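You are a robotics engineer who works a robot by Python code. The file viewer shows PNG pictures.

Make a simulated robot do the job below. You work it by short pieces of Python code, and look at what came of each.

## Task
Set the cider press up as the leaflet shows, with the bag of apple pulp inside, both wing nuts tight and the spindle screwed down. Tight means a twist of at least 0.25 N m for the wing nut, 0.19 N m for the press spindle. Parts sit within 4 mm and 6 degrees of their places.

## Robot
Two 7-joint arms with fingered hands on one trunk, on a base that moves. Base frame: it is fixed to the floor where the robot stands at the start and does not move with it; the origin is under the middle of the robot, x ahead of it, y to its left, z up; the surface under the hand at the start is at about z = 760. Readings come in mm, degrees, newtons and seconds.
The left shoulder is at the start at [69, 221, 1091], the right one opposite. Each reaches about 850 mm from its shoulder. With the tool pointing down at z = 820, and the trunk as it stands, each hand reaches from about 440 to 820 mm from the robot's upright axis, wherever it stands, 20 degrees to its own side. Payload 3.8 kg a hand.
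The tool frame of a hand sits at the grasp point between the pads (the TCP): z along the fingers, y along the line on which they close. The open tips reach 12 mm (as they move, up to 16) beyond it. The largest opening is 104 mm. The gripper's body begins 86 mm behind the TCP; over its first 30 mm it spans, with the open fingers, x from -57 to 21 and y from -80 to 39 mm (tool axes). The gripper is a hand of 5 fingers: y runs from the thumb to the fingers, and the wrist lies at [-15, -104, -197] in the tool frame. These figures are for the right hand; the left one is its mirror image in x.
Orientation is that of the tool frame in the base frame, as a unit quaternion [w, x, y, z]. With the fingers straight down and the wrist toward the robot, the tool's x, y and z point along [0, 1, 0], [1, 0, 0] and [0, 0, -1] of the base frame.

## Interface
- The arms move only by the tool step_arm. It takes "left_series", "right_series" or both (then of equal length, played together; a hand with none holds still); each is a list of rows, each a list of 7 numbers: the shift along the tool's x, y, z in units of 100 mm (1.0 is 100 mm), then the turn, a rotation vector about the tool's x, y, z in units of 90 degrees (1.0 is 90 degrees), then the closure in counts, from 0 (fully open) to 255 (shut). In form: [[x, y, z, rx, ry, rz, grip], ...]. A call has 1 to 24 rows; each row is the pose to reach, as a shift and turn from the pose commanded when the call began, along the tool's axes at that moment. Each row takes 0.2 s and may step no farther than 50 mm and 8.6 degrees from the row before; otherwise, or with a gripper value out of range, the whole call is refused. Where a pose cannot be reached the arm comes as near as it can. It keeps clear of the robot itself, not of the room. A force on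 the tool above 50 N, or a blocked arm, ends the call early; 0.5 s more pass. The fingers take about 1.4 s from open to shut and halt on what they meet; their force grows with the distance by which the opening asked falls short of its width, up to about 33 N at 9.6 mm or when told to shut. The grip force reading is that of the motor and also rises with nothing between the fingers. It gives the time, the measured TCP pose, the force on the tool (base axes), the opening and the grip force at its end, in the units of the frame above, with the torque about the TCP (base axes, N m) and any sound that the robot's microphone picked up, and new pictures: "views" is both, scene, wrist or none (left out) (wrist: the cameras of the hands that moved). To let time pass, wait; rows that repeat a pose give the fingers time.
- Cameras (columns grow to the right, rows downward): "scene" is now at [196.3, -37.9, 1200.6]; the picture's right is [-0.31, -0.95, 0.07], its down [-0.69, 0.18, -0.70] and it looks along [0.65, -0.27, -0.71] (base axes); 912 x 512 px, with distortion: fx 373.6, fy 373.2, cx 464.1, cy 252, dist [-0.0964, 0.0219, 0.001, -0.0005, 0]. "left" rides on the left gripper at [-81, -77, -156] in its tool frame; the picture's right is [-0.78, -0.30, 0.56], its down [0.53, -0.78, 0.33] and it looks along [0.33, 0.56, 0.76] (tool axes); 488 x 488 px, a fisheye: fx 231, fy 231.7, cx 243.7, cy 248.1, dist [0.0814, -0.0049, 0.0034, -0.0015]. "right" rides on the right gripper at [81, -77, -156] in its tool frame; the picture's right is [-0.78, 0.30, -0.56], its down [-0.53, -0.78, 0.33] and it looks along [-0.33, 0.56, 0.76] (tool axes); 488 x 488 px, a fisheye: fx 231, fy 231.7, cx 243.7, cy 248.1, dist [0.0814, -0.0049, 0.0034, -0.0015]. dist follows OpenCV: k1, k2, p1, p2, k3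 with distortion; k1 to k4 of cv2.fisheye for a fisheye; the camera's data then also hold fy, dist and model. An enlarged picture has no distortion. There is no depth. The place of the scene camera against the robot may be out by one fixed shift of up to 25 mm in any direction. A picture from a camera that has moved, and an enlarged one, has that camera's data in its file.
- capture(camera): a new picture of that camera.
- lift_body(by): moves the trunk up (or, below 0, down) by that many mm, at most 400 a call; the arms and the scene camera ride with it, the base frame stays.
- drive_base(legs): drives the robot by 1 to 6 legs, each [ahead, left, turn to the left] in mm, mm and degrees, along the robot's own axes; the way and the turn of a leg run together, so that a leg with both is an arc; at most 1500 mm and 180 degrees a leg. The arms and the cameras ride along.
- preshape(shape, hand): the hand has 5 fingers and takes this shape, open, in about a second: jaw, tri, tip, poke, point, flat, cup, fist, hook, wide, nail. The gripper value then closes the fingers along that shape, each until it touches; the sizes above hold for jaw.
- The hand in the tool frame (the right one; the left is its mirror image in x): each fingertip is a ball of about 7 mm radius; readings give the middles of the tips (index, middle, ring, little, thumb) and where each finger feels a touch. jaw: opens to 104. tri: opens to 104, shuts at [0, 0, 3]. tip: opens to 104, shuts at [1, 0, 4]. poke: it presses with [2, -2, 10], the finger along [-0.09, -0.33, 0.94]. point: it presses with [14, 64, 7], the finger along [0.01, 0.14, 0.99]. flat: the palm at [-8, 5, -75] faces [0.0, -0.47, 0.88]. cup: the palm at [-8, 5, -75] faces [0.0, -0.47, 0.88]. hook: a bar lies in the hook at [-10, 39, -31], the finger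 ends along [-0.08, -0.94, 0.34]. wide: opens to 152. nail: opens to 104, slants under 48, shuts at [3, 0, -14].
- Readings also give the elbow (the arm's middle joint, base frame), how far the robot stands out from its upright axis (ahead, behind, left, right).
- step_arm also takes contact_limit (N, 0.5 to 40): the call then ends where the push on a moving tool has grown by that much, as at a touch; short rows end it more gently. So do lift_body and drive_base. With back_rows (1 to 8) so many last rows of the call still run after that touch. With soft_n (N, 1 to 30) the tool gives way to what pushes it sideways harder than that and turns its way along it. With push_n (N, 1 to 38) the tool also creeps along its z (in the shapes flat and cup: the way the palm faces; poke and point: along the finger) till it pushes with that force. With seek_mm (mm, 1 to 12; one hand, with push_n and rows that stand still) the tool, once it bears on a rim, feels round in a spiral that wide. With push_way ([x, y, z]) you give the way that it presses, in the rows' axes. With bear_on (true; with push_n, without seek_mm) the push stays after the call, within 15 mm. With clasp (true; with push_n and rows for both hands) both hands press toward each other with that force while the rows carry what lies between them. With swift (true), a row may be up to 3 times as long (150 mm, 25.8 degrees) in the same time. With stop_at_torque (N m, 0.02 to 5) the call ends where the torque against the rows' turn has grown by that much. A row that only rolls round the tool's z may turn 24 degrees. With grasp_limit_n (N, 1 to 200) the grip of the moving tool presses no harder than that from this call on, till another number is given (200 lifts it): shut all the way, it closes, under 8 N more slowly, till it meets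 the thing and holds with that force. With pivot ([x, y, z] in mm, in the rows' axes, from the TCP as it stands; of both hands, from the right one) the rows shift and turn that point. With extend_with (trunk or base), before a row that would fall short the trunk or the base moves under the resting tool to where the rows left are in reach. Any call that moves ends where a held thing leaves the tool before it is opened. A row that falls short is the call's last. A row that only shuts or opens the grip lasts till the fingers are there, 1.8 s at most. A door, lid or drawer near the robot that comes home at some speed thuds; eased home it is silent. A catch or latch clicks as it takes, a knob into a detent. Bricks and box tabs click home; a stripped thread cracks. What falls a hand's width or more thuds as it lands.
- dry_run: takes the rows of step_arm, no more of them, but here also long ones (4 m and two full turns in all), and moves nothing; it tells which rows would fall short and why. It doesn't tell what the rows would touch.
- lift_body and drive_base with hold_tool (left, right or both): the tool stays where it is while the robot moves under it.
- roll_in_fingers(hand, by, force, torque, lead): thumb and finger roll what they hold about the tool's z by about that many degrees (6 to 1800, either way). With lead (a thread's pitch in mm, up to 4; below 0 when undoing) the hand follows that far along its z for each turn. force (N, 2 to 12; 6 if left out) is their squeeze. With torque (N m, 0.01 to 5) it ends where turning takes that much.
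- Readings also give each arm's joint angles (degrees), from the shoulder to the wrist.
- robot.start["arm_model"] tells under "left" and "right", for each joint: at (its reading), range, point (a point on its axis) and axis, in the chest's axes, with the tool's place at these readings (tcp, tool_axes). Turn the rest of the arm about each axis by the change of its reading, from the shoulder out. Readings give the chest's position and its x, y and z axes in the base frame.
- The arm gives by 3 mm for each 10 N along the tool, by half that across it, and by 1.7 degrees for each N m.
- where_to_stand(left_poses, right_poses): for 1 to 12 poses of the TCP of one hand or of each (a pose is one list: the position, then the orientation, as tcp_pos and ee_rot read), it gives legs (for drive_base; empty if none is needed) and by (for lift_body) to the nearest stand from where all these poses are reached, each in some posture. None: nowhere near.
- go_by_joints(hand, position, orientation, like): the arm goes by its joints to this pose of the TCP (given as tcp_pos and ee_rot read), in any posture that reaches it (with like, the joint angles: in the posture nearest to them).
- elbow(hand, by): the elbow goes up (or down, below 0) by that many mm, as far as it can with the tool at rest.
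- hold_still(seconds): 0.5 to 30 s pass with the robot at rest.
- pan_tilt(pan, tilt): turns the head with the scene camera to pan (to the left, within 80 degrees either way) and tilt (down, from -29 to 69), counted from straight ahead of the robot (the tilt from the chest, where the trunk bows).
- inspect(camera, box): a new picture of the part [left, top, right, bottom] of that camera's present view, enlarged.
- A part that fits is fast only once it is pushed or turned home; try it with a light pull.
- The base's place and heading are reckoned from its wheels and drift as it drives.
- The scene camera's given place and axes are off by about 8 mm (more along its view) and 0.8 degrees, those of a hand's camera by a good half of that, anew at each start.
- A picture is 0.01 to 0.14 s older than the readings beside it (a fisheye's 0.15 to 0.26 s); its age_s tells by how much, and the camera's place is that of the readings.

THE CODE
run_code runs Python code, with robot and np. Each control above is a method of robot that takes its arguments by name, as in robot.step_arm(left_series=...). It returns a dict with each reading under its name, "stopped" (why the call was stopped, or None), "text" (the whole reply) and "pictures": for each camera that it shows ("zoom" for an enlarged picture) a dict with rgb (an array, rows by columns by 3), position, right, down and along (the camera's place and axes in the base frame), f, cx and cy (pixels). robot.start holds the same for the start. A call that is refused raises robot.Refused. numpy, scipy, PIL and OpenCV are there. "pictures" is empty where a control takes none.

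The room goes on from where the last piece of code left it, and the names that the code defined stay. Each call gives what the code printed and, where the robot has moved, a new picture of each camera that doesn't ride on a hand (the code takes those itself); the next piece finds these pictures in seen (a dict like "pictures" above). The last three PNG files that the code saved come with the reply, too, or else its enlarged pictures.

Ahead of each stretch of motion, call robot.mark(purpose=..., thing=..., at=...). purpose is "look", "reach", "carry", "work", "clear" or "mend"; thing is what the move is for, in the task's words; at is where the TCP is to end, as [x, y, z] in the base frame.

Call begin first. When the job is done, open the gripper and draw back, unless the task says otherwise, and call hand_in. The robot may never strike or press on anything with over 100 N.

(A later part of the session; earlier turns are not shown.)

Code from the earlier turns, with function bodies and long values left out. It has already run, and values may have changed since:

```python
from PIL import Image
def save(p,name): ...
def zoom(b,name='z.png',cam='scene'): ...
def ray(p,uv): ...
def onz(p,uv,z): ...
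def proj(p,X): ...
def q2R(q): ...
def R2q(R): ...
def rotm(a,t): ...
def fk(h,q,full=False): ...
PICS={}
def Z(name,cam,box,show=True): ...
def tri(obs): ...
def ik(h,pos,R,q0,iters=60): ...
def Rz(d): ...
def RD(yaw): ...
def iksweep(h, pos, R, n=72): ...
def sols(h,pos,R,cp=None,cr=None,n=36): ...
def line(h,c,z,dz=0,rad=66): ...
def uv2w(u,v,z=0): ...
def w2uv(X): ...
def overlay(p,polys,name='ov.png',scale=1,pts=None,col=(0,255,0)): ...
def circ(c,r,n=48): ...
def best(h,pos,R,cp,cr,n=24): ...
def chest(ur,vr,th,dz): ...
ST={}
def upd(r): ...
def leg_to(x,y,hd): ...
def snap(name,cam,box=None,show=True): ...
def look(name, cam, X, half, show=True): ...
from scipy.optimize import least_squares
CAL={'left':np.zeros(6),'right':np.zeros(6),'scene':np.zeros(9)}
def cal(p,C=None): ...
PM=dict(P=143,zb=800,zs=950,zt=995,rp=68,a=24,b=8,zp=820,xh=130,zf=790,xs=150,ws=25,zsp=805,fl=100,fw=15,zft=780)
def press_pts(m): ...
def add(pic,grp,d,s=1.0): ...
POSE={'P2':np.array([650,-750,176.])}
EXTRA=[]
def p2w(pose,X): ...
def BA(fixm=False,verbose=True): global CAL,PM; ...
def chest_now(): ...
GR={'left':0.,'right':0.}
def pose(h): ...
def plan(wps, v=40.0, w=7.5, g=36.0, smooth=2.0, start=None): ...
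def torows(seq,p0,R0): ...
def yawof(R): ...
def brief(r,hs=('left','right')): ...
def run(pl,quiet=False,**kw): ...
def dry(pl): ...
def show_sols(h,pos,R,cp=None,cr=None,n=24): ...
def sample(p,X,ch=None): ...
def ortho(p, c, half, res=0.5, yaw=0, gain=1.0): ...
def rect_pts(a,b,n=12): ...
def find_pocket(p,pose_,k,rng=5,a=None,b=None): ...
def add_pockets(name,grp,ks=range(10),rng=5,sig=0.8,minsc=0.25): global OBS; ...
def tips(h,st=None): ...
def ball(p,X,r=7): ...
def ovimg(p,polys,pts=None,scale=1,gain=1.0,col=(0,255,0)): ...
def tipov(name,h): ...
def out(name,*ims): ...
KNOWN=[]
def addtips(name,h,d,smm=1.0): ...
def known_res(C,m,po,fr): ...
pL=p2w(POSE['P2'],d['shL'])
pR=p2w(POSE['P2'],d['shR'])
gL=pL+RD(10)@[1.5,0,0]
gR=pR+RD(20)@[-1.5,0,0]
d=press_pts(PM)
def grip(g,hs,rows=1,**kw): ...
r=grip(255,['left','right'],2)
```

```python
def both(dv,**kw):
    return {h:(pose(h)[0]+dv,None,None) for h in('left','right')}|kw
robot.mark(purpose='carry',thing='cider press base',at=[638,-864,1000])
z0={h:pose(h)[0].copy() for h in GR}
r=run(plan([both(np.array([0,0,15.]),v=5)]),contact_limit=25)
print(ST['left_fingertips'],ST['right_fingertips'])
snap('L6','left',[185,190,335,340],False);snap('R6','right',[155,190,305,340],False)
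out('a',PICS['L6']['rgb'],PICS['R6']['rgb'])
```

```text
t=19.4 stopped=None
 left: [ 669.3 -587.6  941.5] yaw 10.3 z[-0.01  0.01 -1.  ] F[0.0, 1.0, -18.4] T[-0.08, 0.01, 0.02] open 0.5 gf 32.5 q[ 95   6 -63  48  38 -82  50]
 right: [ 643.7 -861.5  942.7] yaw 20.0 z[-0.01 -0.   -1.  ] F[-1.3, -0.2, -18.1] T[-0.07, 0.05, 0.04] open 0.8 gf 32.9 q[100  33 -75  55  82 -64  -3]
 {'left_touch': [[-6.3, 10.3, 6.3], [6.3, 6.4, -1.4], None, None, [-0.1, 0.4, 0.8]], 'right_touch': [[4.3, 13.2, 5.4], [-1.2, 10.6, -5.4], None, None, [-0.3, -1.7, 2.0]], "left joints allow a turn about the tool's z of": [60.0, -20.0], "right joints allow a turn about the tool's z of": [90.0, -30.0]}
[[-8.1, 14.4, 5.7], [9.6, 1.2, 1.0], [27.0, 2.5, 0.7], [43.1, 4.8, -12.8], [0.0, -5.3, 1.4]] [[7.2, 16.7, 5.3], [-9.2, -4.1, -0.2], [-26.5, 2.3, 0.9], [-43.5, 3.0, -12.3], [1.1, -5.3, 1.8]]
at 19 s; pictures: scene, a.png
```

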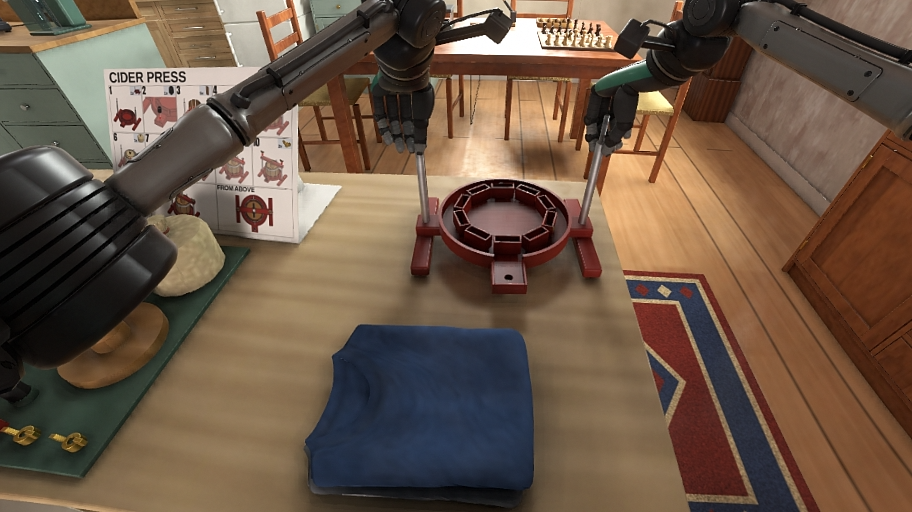

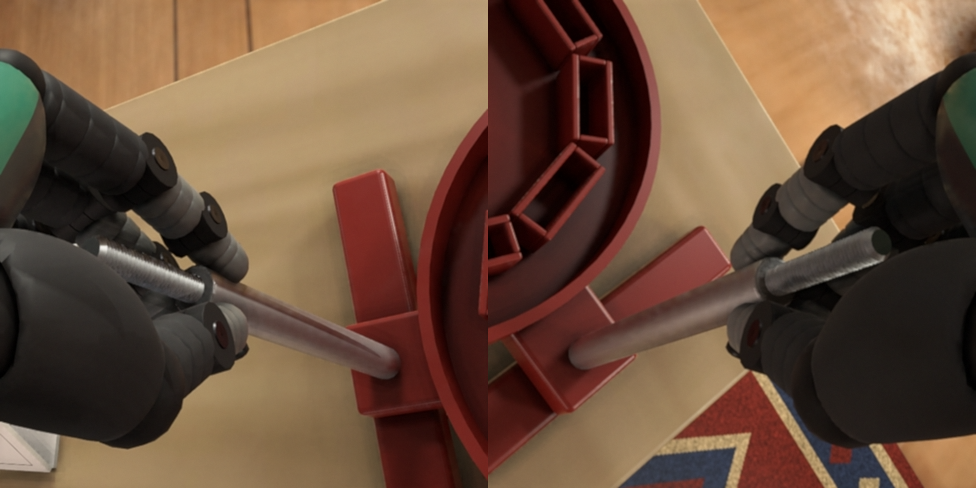

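```python
r=run(plan([both(np.array([0,0,45.]),v=12)]))
print(ST['left_fingertips'],ST['right_fingertips'])
snap('L7','left',[185,190,335,340],False);snap('R7','right',[155,190,305,340],False)
out('a',PICS['L7']['rgb'],PICS['R7']['rgb'])
```

```text
t=21.1 stopped=stopped in row 6 (left hand): the held thing left the tool; the commanded pose is now the measured one
 left: [ 665.2 -587.7  993.4] yaw 10.2 z[-0.  0. -1.] F[0.1, 1.5, -0.6] T[-0.01, 0.0, 0.02] open 0.0 gf 31.8 q[100   4 -60  45  39 -84  47]
 right: [ 641.  -860.   995.5] yaw 20.0 z[ 0.01  0.   -1.  ] F[-0.2, 0.3, -0.1] T[-0.01, -0.02, 0.04] open 0.0 gf 33.0 q[104  31 -73  52  83 -68  -4]
 {"left joints allow a turn about the tool's z of": [60.0, -20.0], "right joints allow a turn about the tool's z of": [90.0, -20.0], 'stopped in row 6 (left hand)': 'the held thing left the tool; the commanded pose is now the measured one'}
[[-7.9, 4.3, 3.9], [8.9, 0.1, 2.1], [27.0, 2.5, 0.7], [42.8, 5.9, -10.6], [-1.0, 4.5, -0.9]] [[7.0, 0.7, 0.9], [-10.7, -4.9, -1.2], [-27.7, 2.5, 0.2], [-43.4, 5.4, -11.6], [-1.0, 13.1, -6.2]]
at 21 s; pictures: scene, a.png
```

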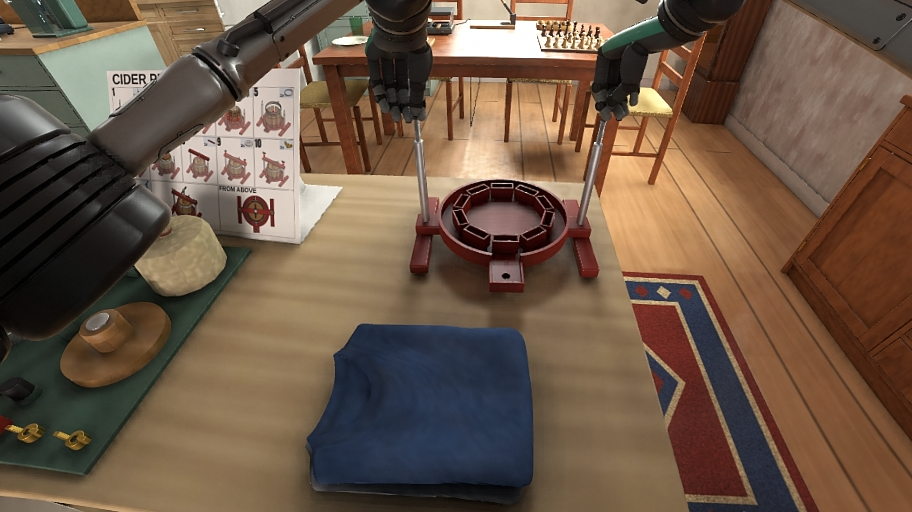

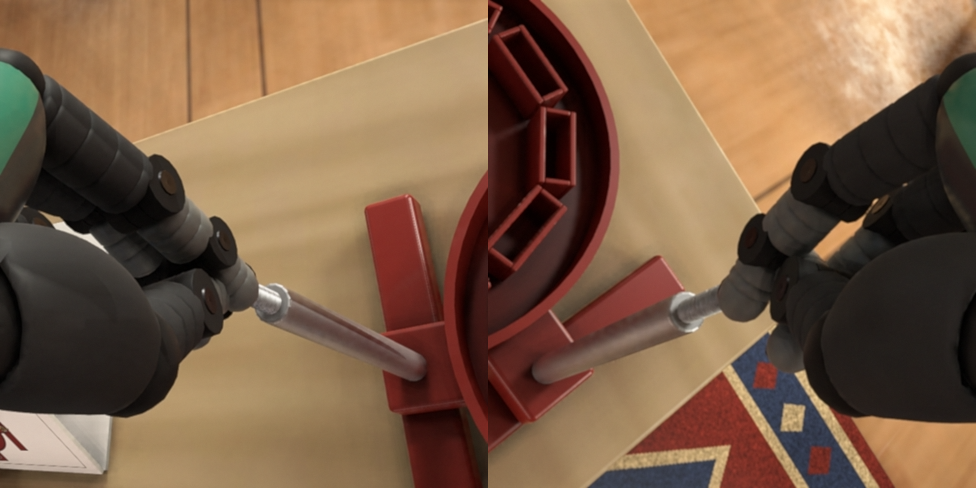

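```python
snap('S4a','scene',[400,160,620,305]);snap('L8','left',show=False);snap('R8','right',show=False)
snap('L8c','left',[270,410,450,488],False);snap('S4c','scene',[290,300,560,512]);
out('a',PICS['L8']['rgb'],PICS['R8']['rgb'],PICS['L8c']['rgb'])
```

```text
at 22 s; pictures: S4a.png, S4c.png, a.png
```

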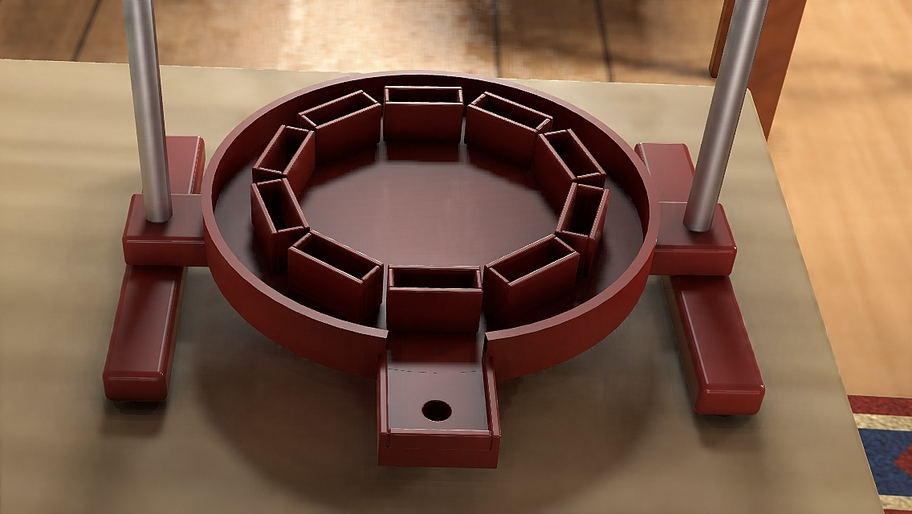

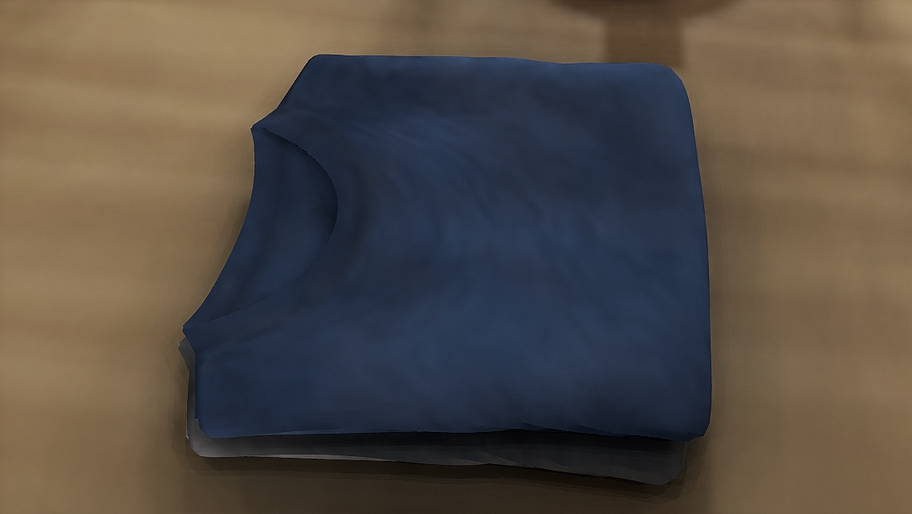

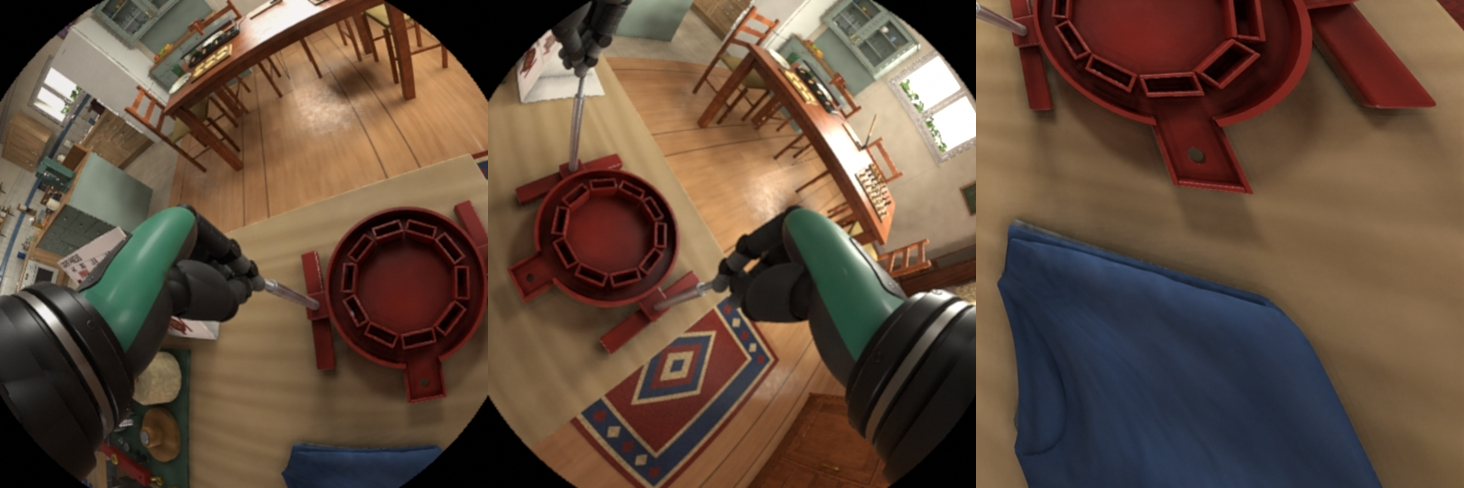

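```python
def T2(obs): return tri([(cal(PICS[n]),uv) for n,uv in obs])
for n,o in dict(collar1=[('S4c',(252,127)),('L8c',(997-976,282))],collar2=[('S4c',(184,329)),('L8c',(1016-976,452))],corner=[('S4c',(317,55)),('L8c',(1010-976,236))],cornerR=[('S4c',(675,68)),('L8c',(1275-976,310))]).items():
    X,e=T2(o);print(n,w2uv(X),e)
def fit_pose(names,grp,init,rng=5):
    POSE[grp]=np.array(init,float)
    for it,r_ in enumerate((rng,2.5,1.5)):
        A=[];B=[]
        for n in names:
            p=cal(PICS[n]);H,W=p['rgb'].shape[:2]
            for k in range(10):
                X,dd,s=find_pocket(p,POSE[grp],k,r_);uv=proj(p,X)[0]
                if s>0.7 and 15<uv[0]<W-15 and 15<uv[1]<H-15: A.append(Rz(36*k)@[PM['rp'],0,0]);B.append(X)
        A=np.array(A);B=np.array(B)
        s=least_squares(lambda x:(p2w(x,A)-B)[:,:2].ravel(),POSE[grp],loss='soft_l1',f_scale=0.5);POSE[grp]=s.x
    print(grp,POSE[grp],len(A),'rms %.2f'%np.sqrt((s.fun**2).mean()))
    return POSE[grp]
c=cal(PICS['S4a']);bl=onz(c,(158,216),PM['zb']);br=onz(c,(699,225),PM['zb']);print(bl,br)
def from_posts(bl,br): return [*((bl+br)/2)[:2],np.degrees(np.arctan2(*(br-bl)[1::-1]))-90]
fit_pose(['S4a'],'P4',from_posts(bl,br))
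# undersides: spout front bottom corner, rim
def z_at(p,uv,xy):
    v=ray(p,uv)[0];o=p['position'];t=(np.array(xy[:2])-o[:2])@v[:2]/(v[:2]@v[:2]);return o[2]+t*v[2]
print('spout bottom',z_at(c,(438,467),p2w(POSE['P4'],[PM['xs']+1,0,0])),'foot bottom',z_at(c,(136,402),p2w(POSE['P4'],[PM['fl']+0.5,-135,0])))
for uv in[(385,333),(377,379)]: print('rim',z_at(c,uv,p2w(POSE['P4'],[108,-24,0])))
Image.fromarray(ortho(c,[*POSE['P4'][:2],PM['zp']],170,0.5,yaw=POSE['P4'][2]+180)).save('o.png')
```

```text
collar1 [ 498.67 -383.11  790.89] [1.52 1.52]
collar2 [ 392.51 -393.33  793.34] [1.34 1.34]
corner [ 545.39 -406.11  797.28] [1.47 1.47]
cornerR [ 557.11 -612.    797.7 ] [3.48 3.48]
[ 678.51 -586.55  798.8 ] [ 647.43 -856.05  798.8 ]
P4 [ 662.17 -720.59 -186.61] 10 rms 0.31
spout bottom 790.3328458607091 foot bottom 766.5439262751397
rim 820.5949589360746
rim 792.8120489595815
at 22 s; pictures: o.png
```

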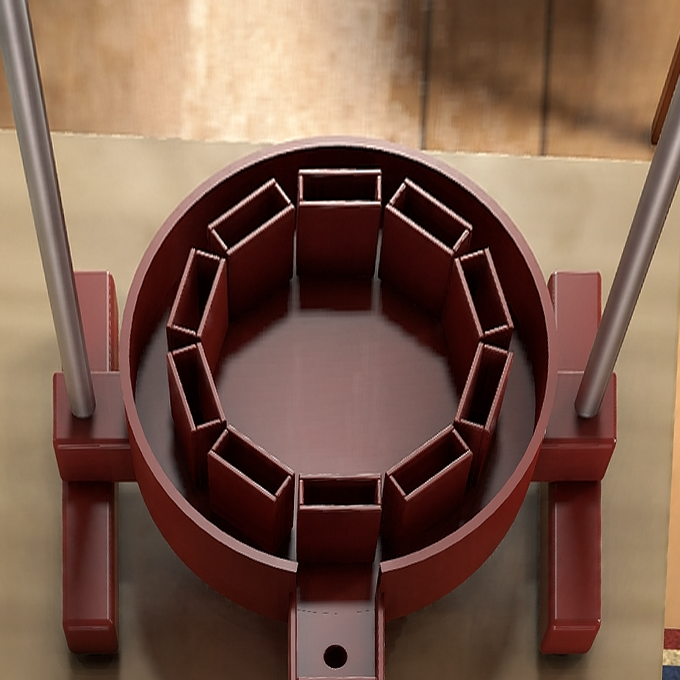

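```python
def RH(h,psi):
    zh=psi+37 if h=='right' else psi-37
    z=Rz(zh)@[1,0,0];x=np.array([0,0,1. if h=='right' else -1.]);return np.c_[x,np.cross(z,x),z]
d=press_pts(PM);pL=p2w(POSE['P4'],d['shL']);pR=p2w(POSE['P4'],d['shR'])
PP={'left':pL,'right':pR};PS={'left':-25,'right':20}
def hookpose(h,post,psi,off,z=912):
    R=RH(h,psi);p=np.array(post,float)-R@[0,off[0],off[1]];p[2]=z;return p,R
for h in PP:
    p,R=hookpose(h,PP[h],PS[h],(25,-50));print(h,p);show_sols(h,p,R,n=12)
w1={h:(pose(h)[0]+[0,0,25],None,None) for h in PP}
w2={h:(*hookpose(h,PP[h],PS[h],(-30,45),1010),None) for h in PP}
w3={h:(*hookpose(h,PP[h],PS[h],(-30,45),912),None) for h in PP}
print(w2,w3)
pl=plan([w1,w2,w3]);dry(pl);
```

```text
left [ 679.13 -642.25  912.  ]
   [ 41 -11  -3  72  42 -19  41] elbow [ 174. -452.  857.] 12
   [  41  -11   -3   72 -138   19 -139] elbow [ 174. -452.  857.] 12
   [ 46   7 -27  72   7 -11 103] elbow [ 199. -375.  865.] 30
   [ 59  21 -54  72 141  16  -4] elbow [ 233. -317.  911.] 23
   [  77   27  -85   72  -45  -28 -151] elbow [ 268. -293.  980.] 21
   [ 77  27 -85  72 135  28  29] elbow [ 268. -293.  980.] 29
   [  97   24 -118   72  -39  -39 -129] elbow [ 294. -310. 1056.] 29
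   [  97   24 -118   72  141   39   51] elbow [ 294. -310. 1056.] 23
   [ 112   11 -146   72  -28  -48 -109] elbow [ 304. -363. 1117.] 1
   [ 112   11 -146   72  152   48   71] elbow [ 304. -363. 1117.] 1
right [ 652.87 -799.26  912.  ]
   [ 39   5   2  77  69 -31  29] elbow [ 136. -864.  845.] 28
   [  39    5    2   77 -111   31 -151] elbow [ 136. -864.  845.] 21
   [ 43 -14  25  77  55 -46  15] elbow [ 157. -780.  860.] 9
   [  43  -14   25   77 -125   46 -165] elbow [ 157. -780.  860.] 7
   [ 107   39 -133   77  -62  -38 -100] elbow [  211. -1007.  1091.] 14
   [ 107   39 -133   77  118   38   80] elbow [  211. -1007.  1091.] 14
   [  82   47  -93   77  -76  -22 -113] elbow [  175. -1030.  1014.] 54
   [ 82  47 -93  77 104  22  67] elbow [  175. -1030.  1014.] 54
   [  56   41  -52   77  -92   -4 -121] elbow [  147. -1008.   934.] 51
   [ 56  41 -52  77  88   4  59] elbow [  147. -1008.   934.] 64
   [ 42  25 -22  77  82 -14  40] elbow [ 132. -948.  872.] 48
   [  42   25  -22   77  -98   14 -140] elbow [ 132. -948.  872.] 32
{'left': (array([ 683.09, -532.55, 1010.  ]), array([[ 0.  ,  0.88,  0.47],
       [ 0.  ,  0.47, -0.88],
       [-1.  ,  0.  ,  0.  ]]), None), 'right': (array([ 647.26, -908.89, 1010.  ]), array([[ 0.  ,  0.84,  0.54],
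       [ 0.  , -0.54,  0.84],
       [ 1.  ,  0.  ,  0.  ]]), None)} {'left': (array([ 683.09, -532.55,  912.  ]), array([[ 0.  ,  0.88,  0.47],
       [ 0.  ,  0.47, -0.88],
       [-1.  ,  0.  ,  0.  ]]), None), 'right': (array([ 647.26, -908.89,  912.  ]), array([[ 0.  ,  0.84,  0.54],
       [ 0.  , -0.54,  0.84],
       [ 1.  ,  0.  ,  0.  ]]), None)}
19 rows; every row is in reach
left fingertips at the last pose, as now bent (base frame): [[687.0, -535.0, 919.0], [684.0, -535.0, 902.0], [683.0, -533.0, 886.0], [679.0, -521.0, 870.0], [688.0, -529.0, 912.0]]
right fingertips at the last pose, as now bent (base frame): [[648.0, -909.0, 919.0], [642.0, -908.0, 901.0], [650.0, -910.0, 885.0], [645.0, -923.0, 869.0], [655.0, -922.0, 911.0]]
at 22 s; pictures: scene
```

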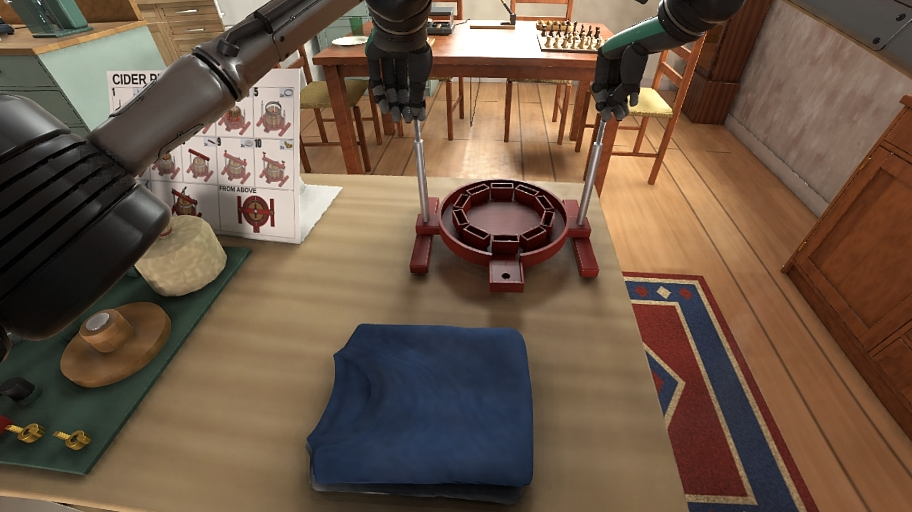

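```python
robot.mark(purpose='mend',thing='cider press base',at=[647,-909,960])
w2={h:(*hookpose(h,PP[h],PS[h],(-35,50),1000),200) for h in PP}
w3={h:(*hookpose(h,PP[h],PS[h],(-35,50),950),200) for h in PP}
w1={h:(pose(h)[0]+[0,0,25],None,215) for h in PP}
r=run(plan([w1,w2,w3]));print(ST['left_elbow'],ST['right_elbow'])
for h in PP:
    r=upd(robot.preshape(shape='hook',hand=h));GR[h]=0;print(h,ST[h+'_fingertips'],ST[h+'_opening'])
snap('L9','left',show=False);snap('R9','right',show=False);out('a',PICS['L9']['rgb'],PICS['R9']['rgb'])
```

```text
t=26.5 stopped=None
 left: [ 684.1 -526.2  950.9] yaw 28.0 z[ 0.47 -0.88 -0.  ] F[-0.1, 0.2, -0.7] T[-0.02, 0.03, 0.02] open 20.7 gf 0.1 q[ 48  26 -28  80  40 -13  87]
 right: [ 649.8 -917.   951.9] yaw -32.9 z[ 0.54  0.84 -0.  ] F[-0.2, 0.3, 0.3] T[-0.01, 0.0, 0.0] open 10.6 gf 0.0 q[ 51  44 -31  72 127 -17  15]
 {"left joints allow a turn about the tool's z of": [70.0, -120.0], "right joints allow a turn about the tool's z of": [100.0, -50.0]}
[198.0, -285.3, 885.6] [125.3, -1025.9, 933.1]
left [[-8.3, 33.1, -16.4], [9.7, 37.0, -8.7], [27.6, 33.9, -14.1], [46.4, 25.3, -27.4], [-48.2, 50.3, -43.4]] 40.0
right [[8.7, 35.5, -14.8], [-10.4, 40.2, -6.8], [-28.7, 32.2, -14.9], [-48.2, 25.7, -29.0], [49.5, 48.4, -41.7]] 40.0
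at 30 s; pictures: scene, a.png
```

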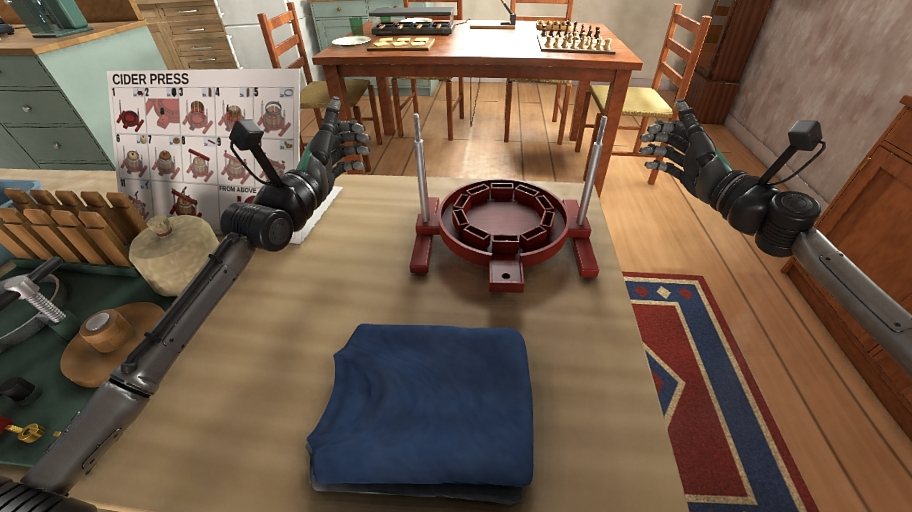

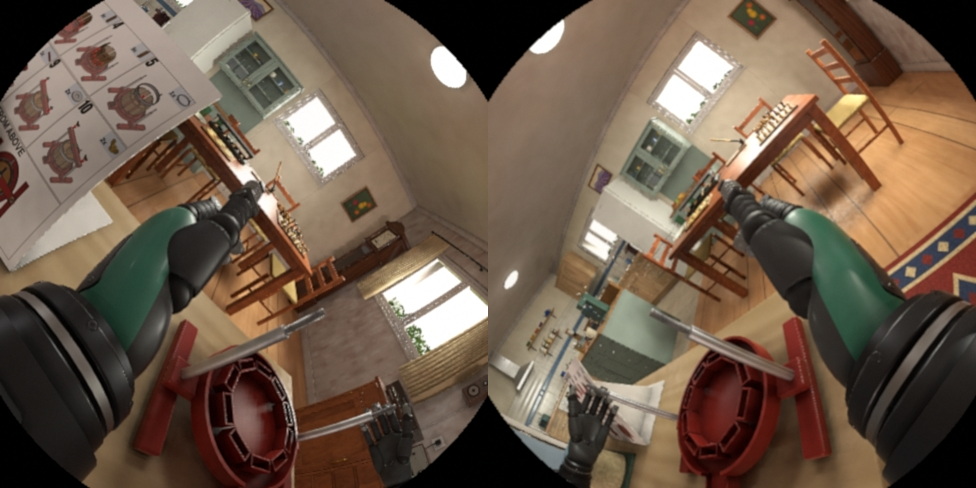

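```python
def toolpts(h,P,st=None):
    st=ST if st is None else st
    return np.array(st[h+'_tcp_pos'])+np.array(P,float)@q2R(st[h+'_ee_rot']).T
snap('S5r','scene',[620,85,780,215],False);snap('S5l','scene',[260,85,420,215],False)
snap('R9l','right',[55,370,150,470],False);snap('R9o','right',[205,160,345,300],False)
def bar(h,y,z): return toolpts(h,[[-90,y,z],[90,y,z]])
for n,h,f in(('S5r','right','a'),('S5l','left','b')):
    p=cal(PICS[n]);out(f,ovimg(p,[bar(h,39,-31),bar(h,25,-50)],gain=1.8))
p=cal(PICS['R9l']);q=cal(PICS['R9o'])
out('c',ovimg(p,[bar('left',39,-31),bar('left',25,-50)],gain=1.8),ovimg(q,[bar('right',39,-31),bar('right',25,-50)],gain=1.8))
```

```text
at 30 s; pictures: a.png, b.png, c.png
```

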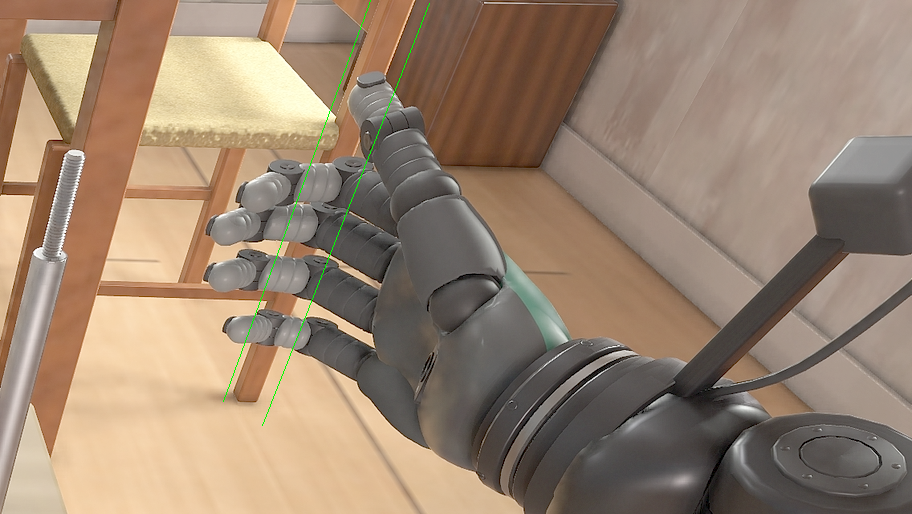

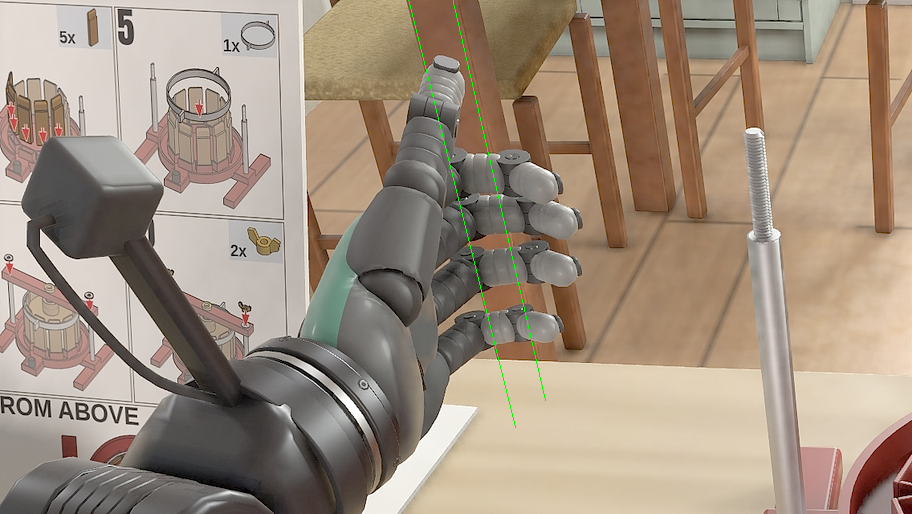

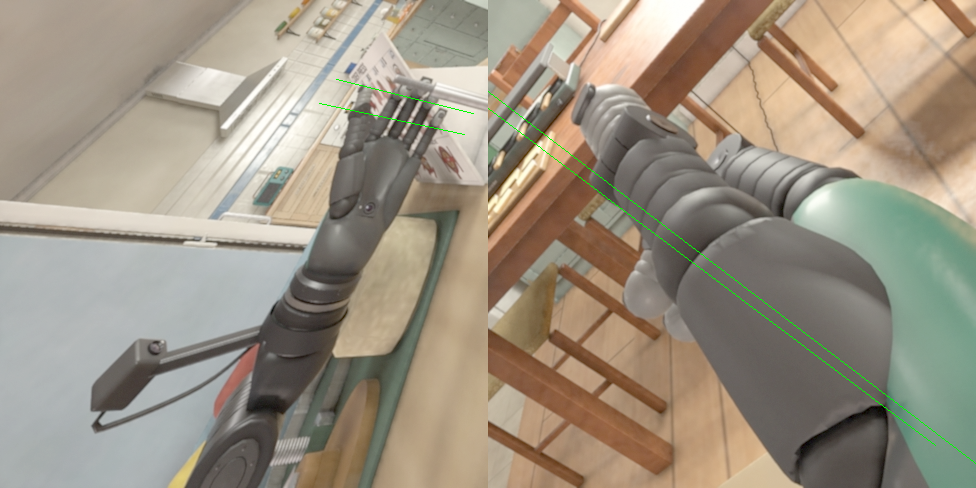

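```python
r=upd(robot.lift_body(by=110,hold_tool='both'));brief(r)
print(ST['chest position'],ST['chest axes'],ST['left_elbow'],ST['right_elbow'],ST['trunk travel left (down, up)'],ST['stands out'])
```

```text
t=32.2 stopped=None
 left: [ 684.1 -527.3  951.5] yaw 27.9 z[ 0.47 -0.88  0.  ] F[0.1, -0.2, -1.3] T[0.0, 0.02, 0.0] open 39.9 gf 0.0 q[ 55  23 -59  46  45  16 100]
 right: [ 650.2 -916.9  951. ] yaw -32.9 z[ 0.54  0.84 -0.  ] F[-1.2, 0.4, -0.3] T[0.03, 0.01, -0.01] open 40.0 gf 0.1 q[ 50  20 -14  31 133 -37 -22]
[-80.3, -599.3, 1213.5] [[0.9945, -0.069, -0.0789], [0.0692, 0.9976, 0.0], [0.0787, -0.0055, 0.9969]] [206.9, -304.7, 1043.2] [157.0, -932.3, 1041.1] [-285.0, 172.0] [798.0, 322.0, 387.0, 446.0]
at 32 s; pictures: scene
```

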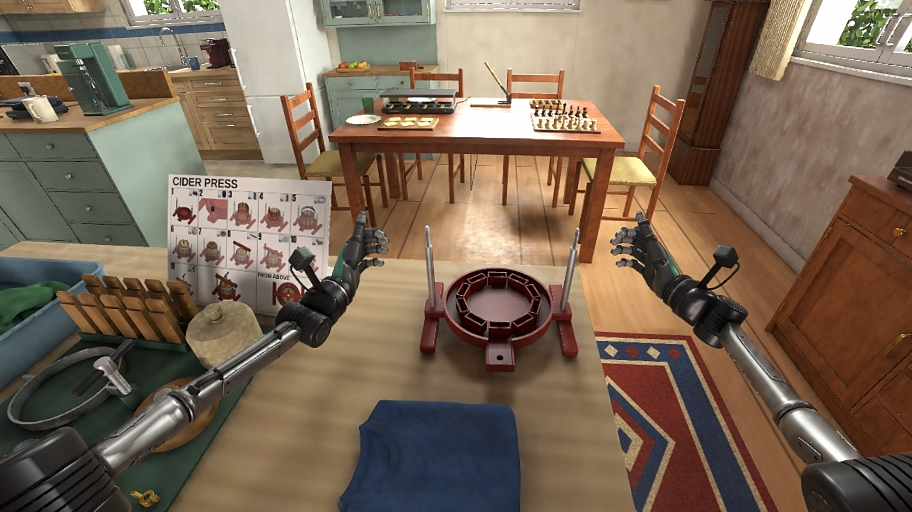

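```python
NV=np.array([0,-0.47,0.883]);SV=np.array([0,0.883,0.47]);PALM=np.array([0,5,-75.])
def hk(h,post,psi,n,s,z=918,roll=9):
    R=RH(h,psi);sg=1 if h=='right' else -1
    a=np.array([sg,0,0.]);b=a+np.tan(np.radians(roll))*NV;b/=np.linalg.norm(b)   # post direction in tool axes
    ax=np.cross(b,a);R=R@rotm(ax,np.radians(roll))
    P=PALM+n*NV+s*SV+[-10*sg,0,0]
    return np.array([post[0],post[1],z-10])-R@P,R
PS={'left':-22,'right':18}
cp,cr=chest_now()
for h in PP:
    p,R=hk(h,PP[h],PS[h],19,40);print(h,p,R.T@[0,0,1],best(h,p,R,cp,cr),np.linalg.norm(p+R@[15*(1 if h=='left' else -1),-104,-197]-cp-cr@[40,221*(1 if h=='left' else -1),0]))
pl=plan([{h:(*hk(h,PP[h],PS[h],n,s),0) for h in PP} for n,s in[(62,8),(24,22),(20,38)]],v=25)
dry(pl);
```

```text
left [ 671.01 -634.16  925.63] [-0.99 -0.07  0.14] 27.73007358209739 614.4969567800682
right [ 643.24 -806.67  925.63] [ 0.99 -0.07  0.14] 40.143534219355075 599.9034182784566
8 rows; left hand would fall short: row 4, 5, 6 (row 4: the arm is stretched; short by 7.0 mm and 1.0 degrees; another posture of the arm reaches the last pose; with extend_with the robot looks for a place from which the rows are in reach)
right hand would fall short: row 4, 5 (row 4: the arm is stretched; short by 15.0 mm and 2.0 degrees; another posture of the arm reaches the last pose; with extend_with the robot looks for a place from which the rows are in reach)
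left fingertips at the last pose, as now bent (base frame): [[694.0, -600.0, 929.0], [700.0, -606.0, 912.0], [692.0, -607.0, 893.0], [677.0, -603.0, 873.0], [694.0, -564.0, 965.0]]
right fingertips at the last pose, as now bent (base frame): [[662.0, -841.0, 929.0], [669.0, -835.0, 912.0], [661.0, -834.0, 892.0], [645.0, -837.0, 873.0], [658.0, -877.0, 965.0]]
at 32 s; pictures: scene
```

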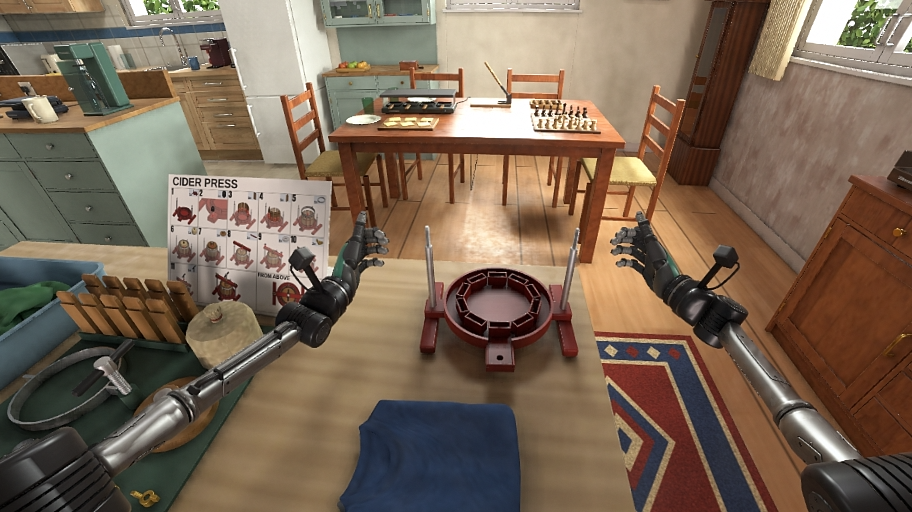

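```python
r=upd(robot.lift_body(by=-35));brief(r);print(ST['chest position'],ST['chest axes'][0])
pl=plan([{h:(*hk(h,PP[h],PS[h],n,s),0) for h in PP} for n,s in[(62,15),(45,18)]],v=25)
r=dry(pl)
if 'every row' in r['text']:
    run(pl)
    run(plan([{h:(*hk(h,PP[h],PS[h],n,s),0) for h in PP} for n,s in[(24,24),(20,38)]],v=8,smooth=1),contact_limit=5)
    print(ST['left_elbow'],ST['right_elbow'])
    snap('S6','scene',[380,170,640,330])
```

```text
t=33.3 stopped=None
 left: [ 683.9 -526.8  917.7] yaw 27.9 z[ 0.47 -0.88  0.  ] F[-0.7, 0.2, -0.7] T[-0.03, -0.02, 0.01] open 39.9 gf 0.0 q[ 52  24 -52  52  40  13  99]
 right: [ 648.9 -917.4  917.2] yaw -32.8 z[ 0.54  0.84 -0.  ] F[-0.3, -0.2, -0.8] T[0.0, -0.02, 0.02] open 40.0 gf 0.0 q[ 48  11  16  39  96 -44 -12]
[-71.6, -599.6, 1176.6] [0.9912, -0.0688, -0.1128]
6 rows; every row is in reach
left fingertips at the last pose, as now bent (base frame): [[712.0, -575.0, 924.0], [719.0, -581.0, 906.0], [711.0, -582.0, 888.0], [695.0, -578.0, 868.0], [712.0, -539.0, 959.0]]
right fingertips at the last pose, as now bent (base frame): [[680.0, -867.0, 924.0], [687.0, -862.0, 907.0], [679.0, -860.0, 887.0], [663.0, -863.0, 868.0], [676.0, -903.0, 960.0]]
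t=34.8 stopped=None
 left: [ 693.5 -607.6  921. ] yaw 30.8 z[ 0.52 -0.85  0.14] F[0.3, 0.4, 0.2] T[0.0, -0.01, 0.03] open 39.9 gf 0.1 q[ 52   7 -41  40  42  17  90]
 right: [ 663.8 -832.8  921. ] yaw -35.1 z[0.58 0.8  0.14] F[0.1, -0.5, -0.7] T[-0.01, 0.01, 0.04] open 40.0 gf 0.1 q[ 44   0  18  45  97 -36 -11]
 {"left joints allow a turn about the tool's z of": [10.0, -90.0], "right joints allow a turn about the tool's z of": [0.0, -10.0]}
t=36.9 stopped=stopped in row 6 (right hand): the force on the tool changed by as much as was asked; the commanded pose now lies on the row's line, as far along as the tool got
 left: [ 679.8 -630.2  925.9] yaw 30.7 z[ 0.51 -0.85  0.14] F[1.0, -0.8, -0.6] T[-0.05, -0.01, -0.04] open 40.1 gf 0.0 q[ 47   4 -35  46  42  13  82]
 right: [ 651.6 -811.2  925.8] yaw -34.0 z[0.56 0.81 0.15] F[4.9, 0.1, -0.5] T[0.01, -0.28, 0.2] open 40.0 gf 0.0 q[ 40  -1  13  53  97 -33  -7]
 {'left_touch': [None, None, None, [46.8, 28.0, -38.2], None], 'right_touch': [None, None, None, [-50.0, 33.7, -40.3], None], "left joints allow a turn about the tool's z of": [20.0, -100.0], "right joints allow a turn about the tool's z of": [0.0, -30.0], 'stopped in row 6 (right hand)': "the force on the tool changed by as much as was asked; the commanded pose now lies on the row's line, as far along as the tool got"}
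[195.7, -391.7, 968.6] [137.0, -838.3, 945.8]
at 37 s; pictures: scene, S6.png
```

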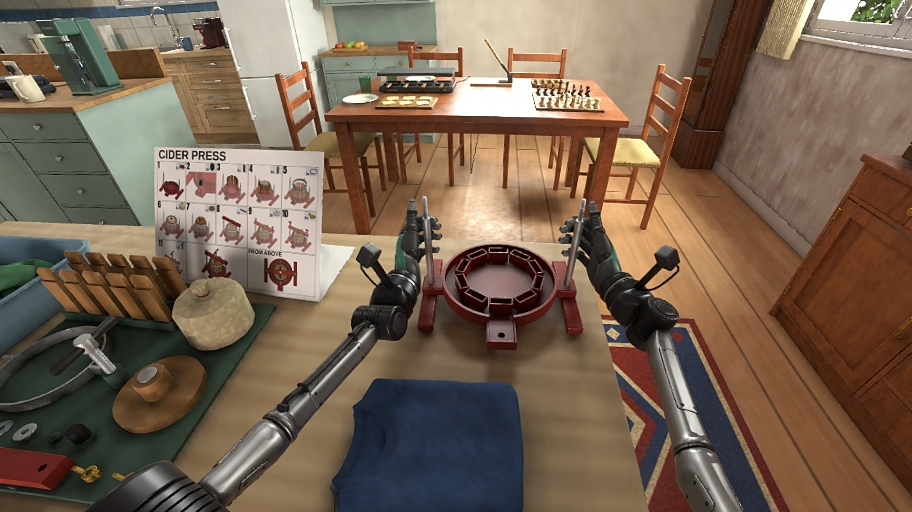

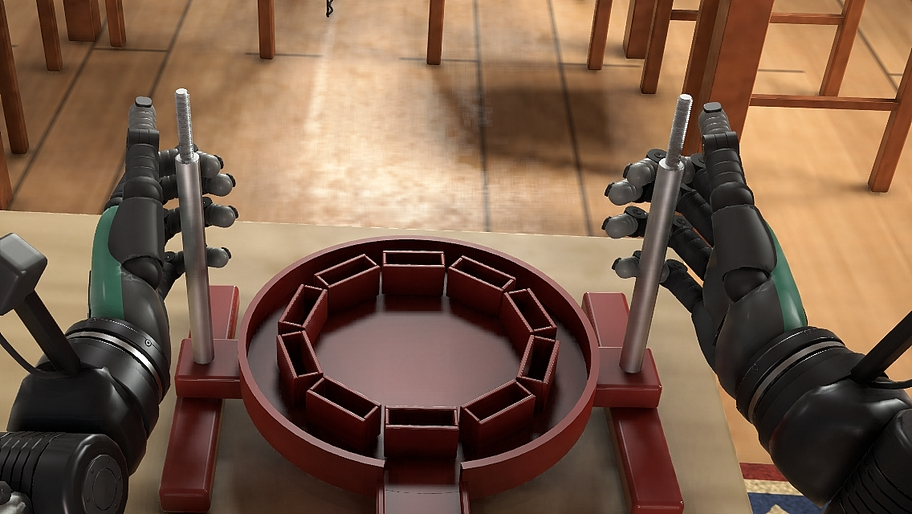

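```python
r=run(plan([{h:(*hk(h,PP[h],PS[h],12,27,roll=6),0) for h in PP}],v=6,smooth=1),contact_limit=6)
r=grip(130,['left','right'],2);print(ST['left_fingertips'],ST['right_fingertips'])
snap('S6b','scene',[380,170,640,330]);
```

```text
t=38.2 stopped=None
 left: [ 683.1 -639.4  922.5] yaw 30.9 z[ 0.52 -0.85  0.09] F[0.7, 3.2, -0.6] T[-0.03, 0.01, -0.08] open 39.7 gf 0.1 q[ 48   2 -34  44  41  12  79]
 right: [ 656.4 -802.3  923.4] yaw -35.2 z[0.58 0.81 0.09] F[-0.1, -3.3, 0.1] T[-0.05, -0.04, 0.05] open 39.7 gf 0.0 q[ 39  -1  10  54  93 -30  -5]
 {'left_touch': [None, None, None, [50.9, 31.5, -58.1], [-41.6, 24.1, -48.3]], 'right_touch': [None, None, None, [-51.7, 34.0, -48.0], [43.7, 25.0, -46.3]], "left joints allow a turn about the tool's z of": [20.0, -90.0], "right joints allow a turn about the tool's z of": [0.0, 0.0]}
t=39.5 stopped=None
 left: [ 685.5 -637.8  921.7] yaw 30.8 z[ 0.51 -0.85  0.09] F[1.7, 4.6, 0.4] T[0.21, -0.11, -0.11] open 22.1 gf 17.5 q[ 49   3 -34  44  41  12  79]
 right: [ 658.1 -802.7  921.6] yaw -35.0 z[0.57 0.81 0.09] F[5.3, -4.2, 0.2] T[-0.07, -0.35, 0.37] open 22.3 gf 18.3 q[ 40  -1  11  54  94 -30  -6]
 {'left_mean force': [1.09, 3.69, 0.07], 'left_touch': [None, None, None, [51.1, 29.8, -57.7], [-42.1, 22.2, -48.8]], 'right_mean force': [3.13, -3.31, 0.09], 'right_touch': [None, None, [-32.6, 31.2, -53.9], [-48.8, 32.6, -48.1], [42.4, 24.4, -47.2]], "left joints allow a turn about the tool's z of": [20.0, -90.0], "right joints allow a turn about the tool's z of": [0.0, 0.0]}
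[[-7.2, 9.2, -33.1], [9.3, 10.8, -29.3], [27.2, 8.3, -32.8], [46.4, 11.7, -39.2], [-48.7, 48.2, -42.7]] [[8.2, 10.1, -33.7], [-10.4, 10.4, -28.6], [-27.5, 8.2, -32.7], [-46.0, 13.8, -37.1], [49.8, 48.1, -42.1]]
at 40 s; pictures: scene, S6b.png
```

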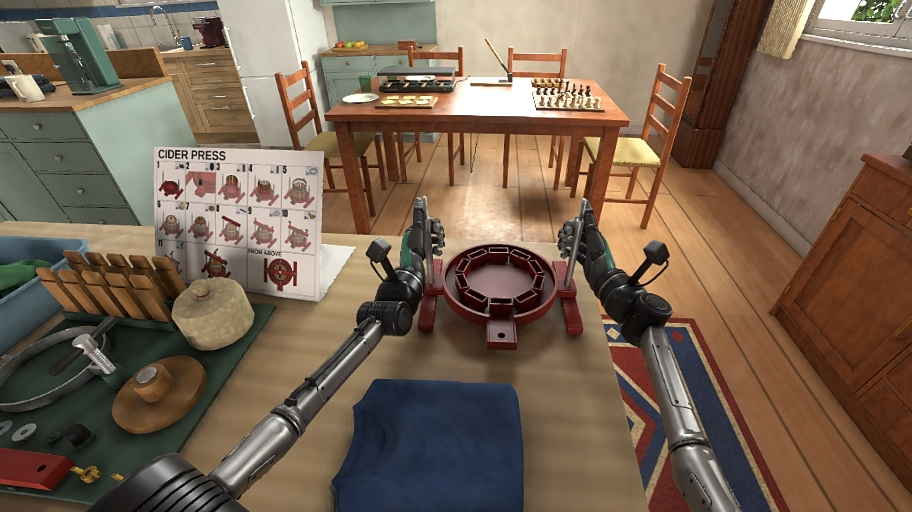

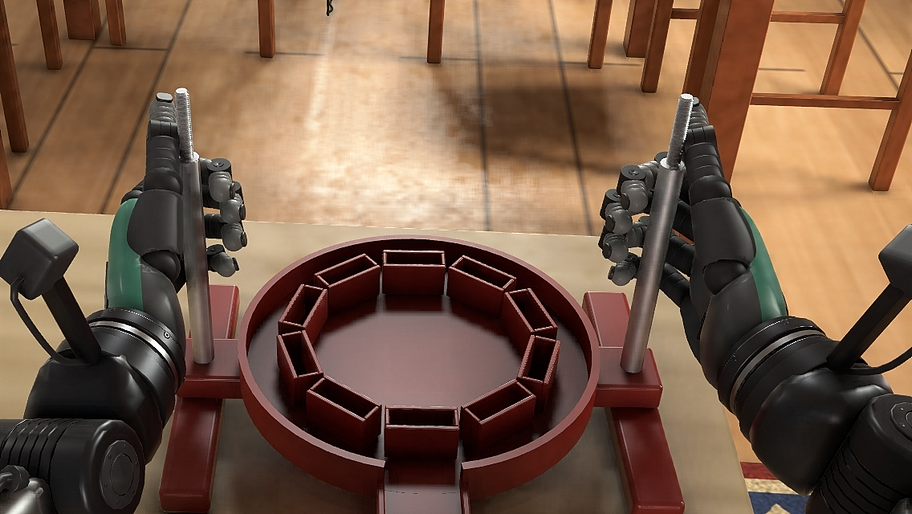

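```python
r=grip(255,['left','right'],3);print(ST['left_fingertips'],ST['right_fingertips'])
snap('S6c','scene',[380,170,640,330]);
```

```text
t=40.6 stopped=None
 left: [ 687.7 -638.9  921.5] yaw 30.7 z[ 0.51 -0.85  0.09] F[3.9, 6.4, 0.1] T[0.25, -0.19, -0.28] open 12.9 gf 32.9 q[ 49   3 -35  44  41  12  79]
 right: [ 658.1 -803.6  922.5] yaw -34.8 z[0.57 0.82 0.09] F[10.5, -6.2, -0.2] T[-0.11, -0.3, 0.58] open 13.9 gf 33.1 q[ 40  -1  11  53  94 -31  -6]
 {'left_mean force': [3.08, 5.42, 0.15], 'left_touch': [[-9.3, 26.9, -50.1], None, [30.2, 28.3, -54.4], [49.9, 28.5, -56.2], [-32.5, 21.6, -50.8]], 'right_mean force': [7.59, -5.15, -0.32], 'right_touch': [[8.7, 27.4, -48.2], [-10.4, 30.2, -49.0], [-29.9, 30.7, -52.4], [-47.6, 29.4, -47.1], None], "left joints allow a turn about the tool's z of": [20.0, -90.0], "right joints allow a turn about the tool's z of": [0.0, 0.0]}
[[-7.3, 4.9, -46.0], [10.2, 4.8, -42.0], [26.8, 3.1, -42.1], [45.3, 8.8, -41.9], [-45.0, 50.8, -42.1]] [[7.8, 5.9, -45.8], [-10.2, 4.1, -43.2], [-27.0, 3.2, -41.9], [-45.2, 11.7, -39.5], [44.0, 51.4, -42.6]]
at 41 s; pictures: scene, S6c.png
```

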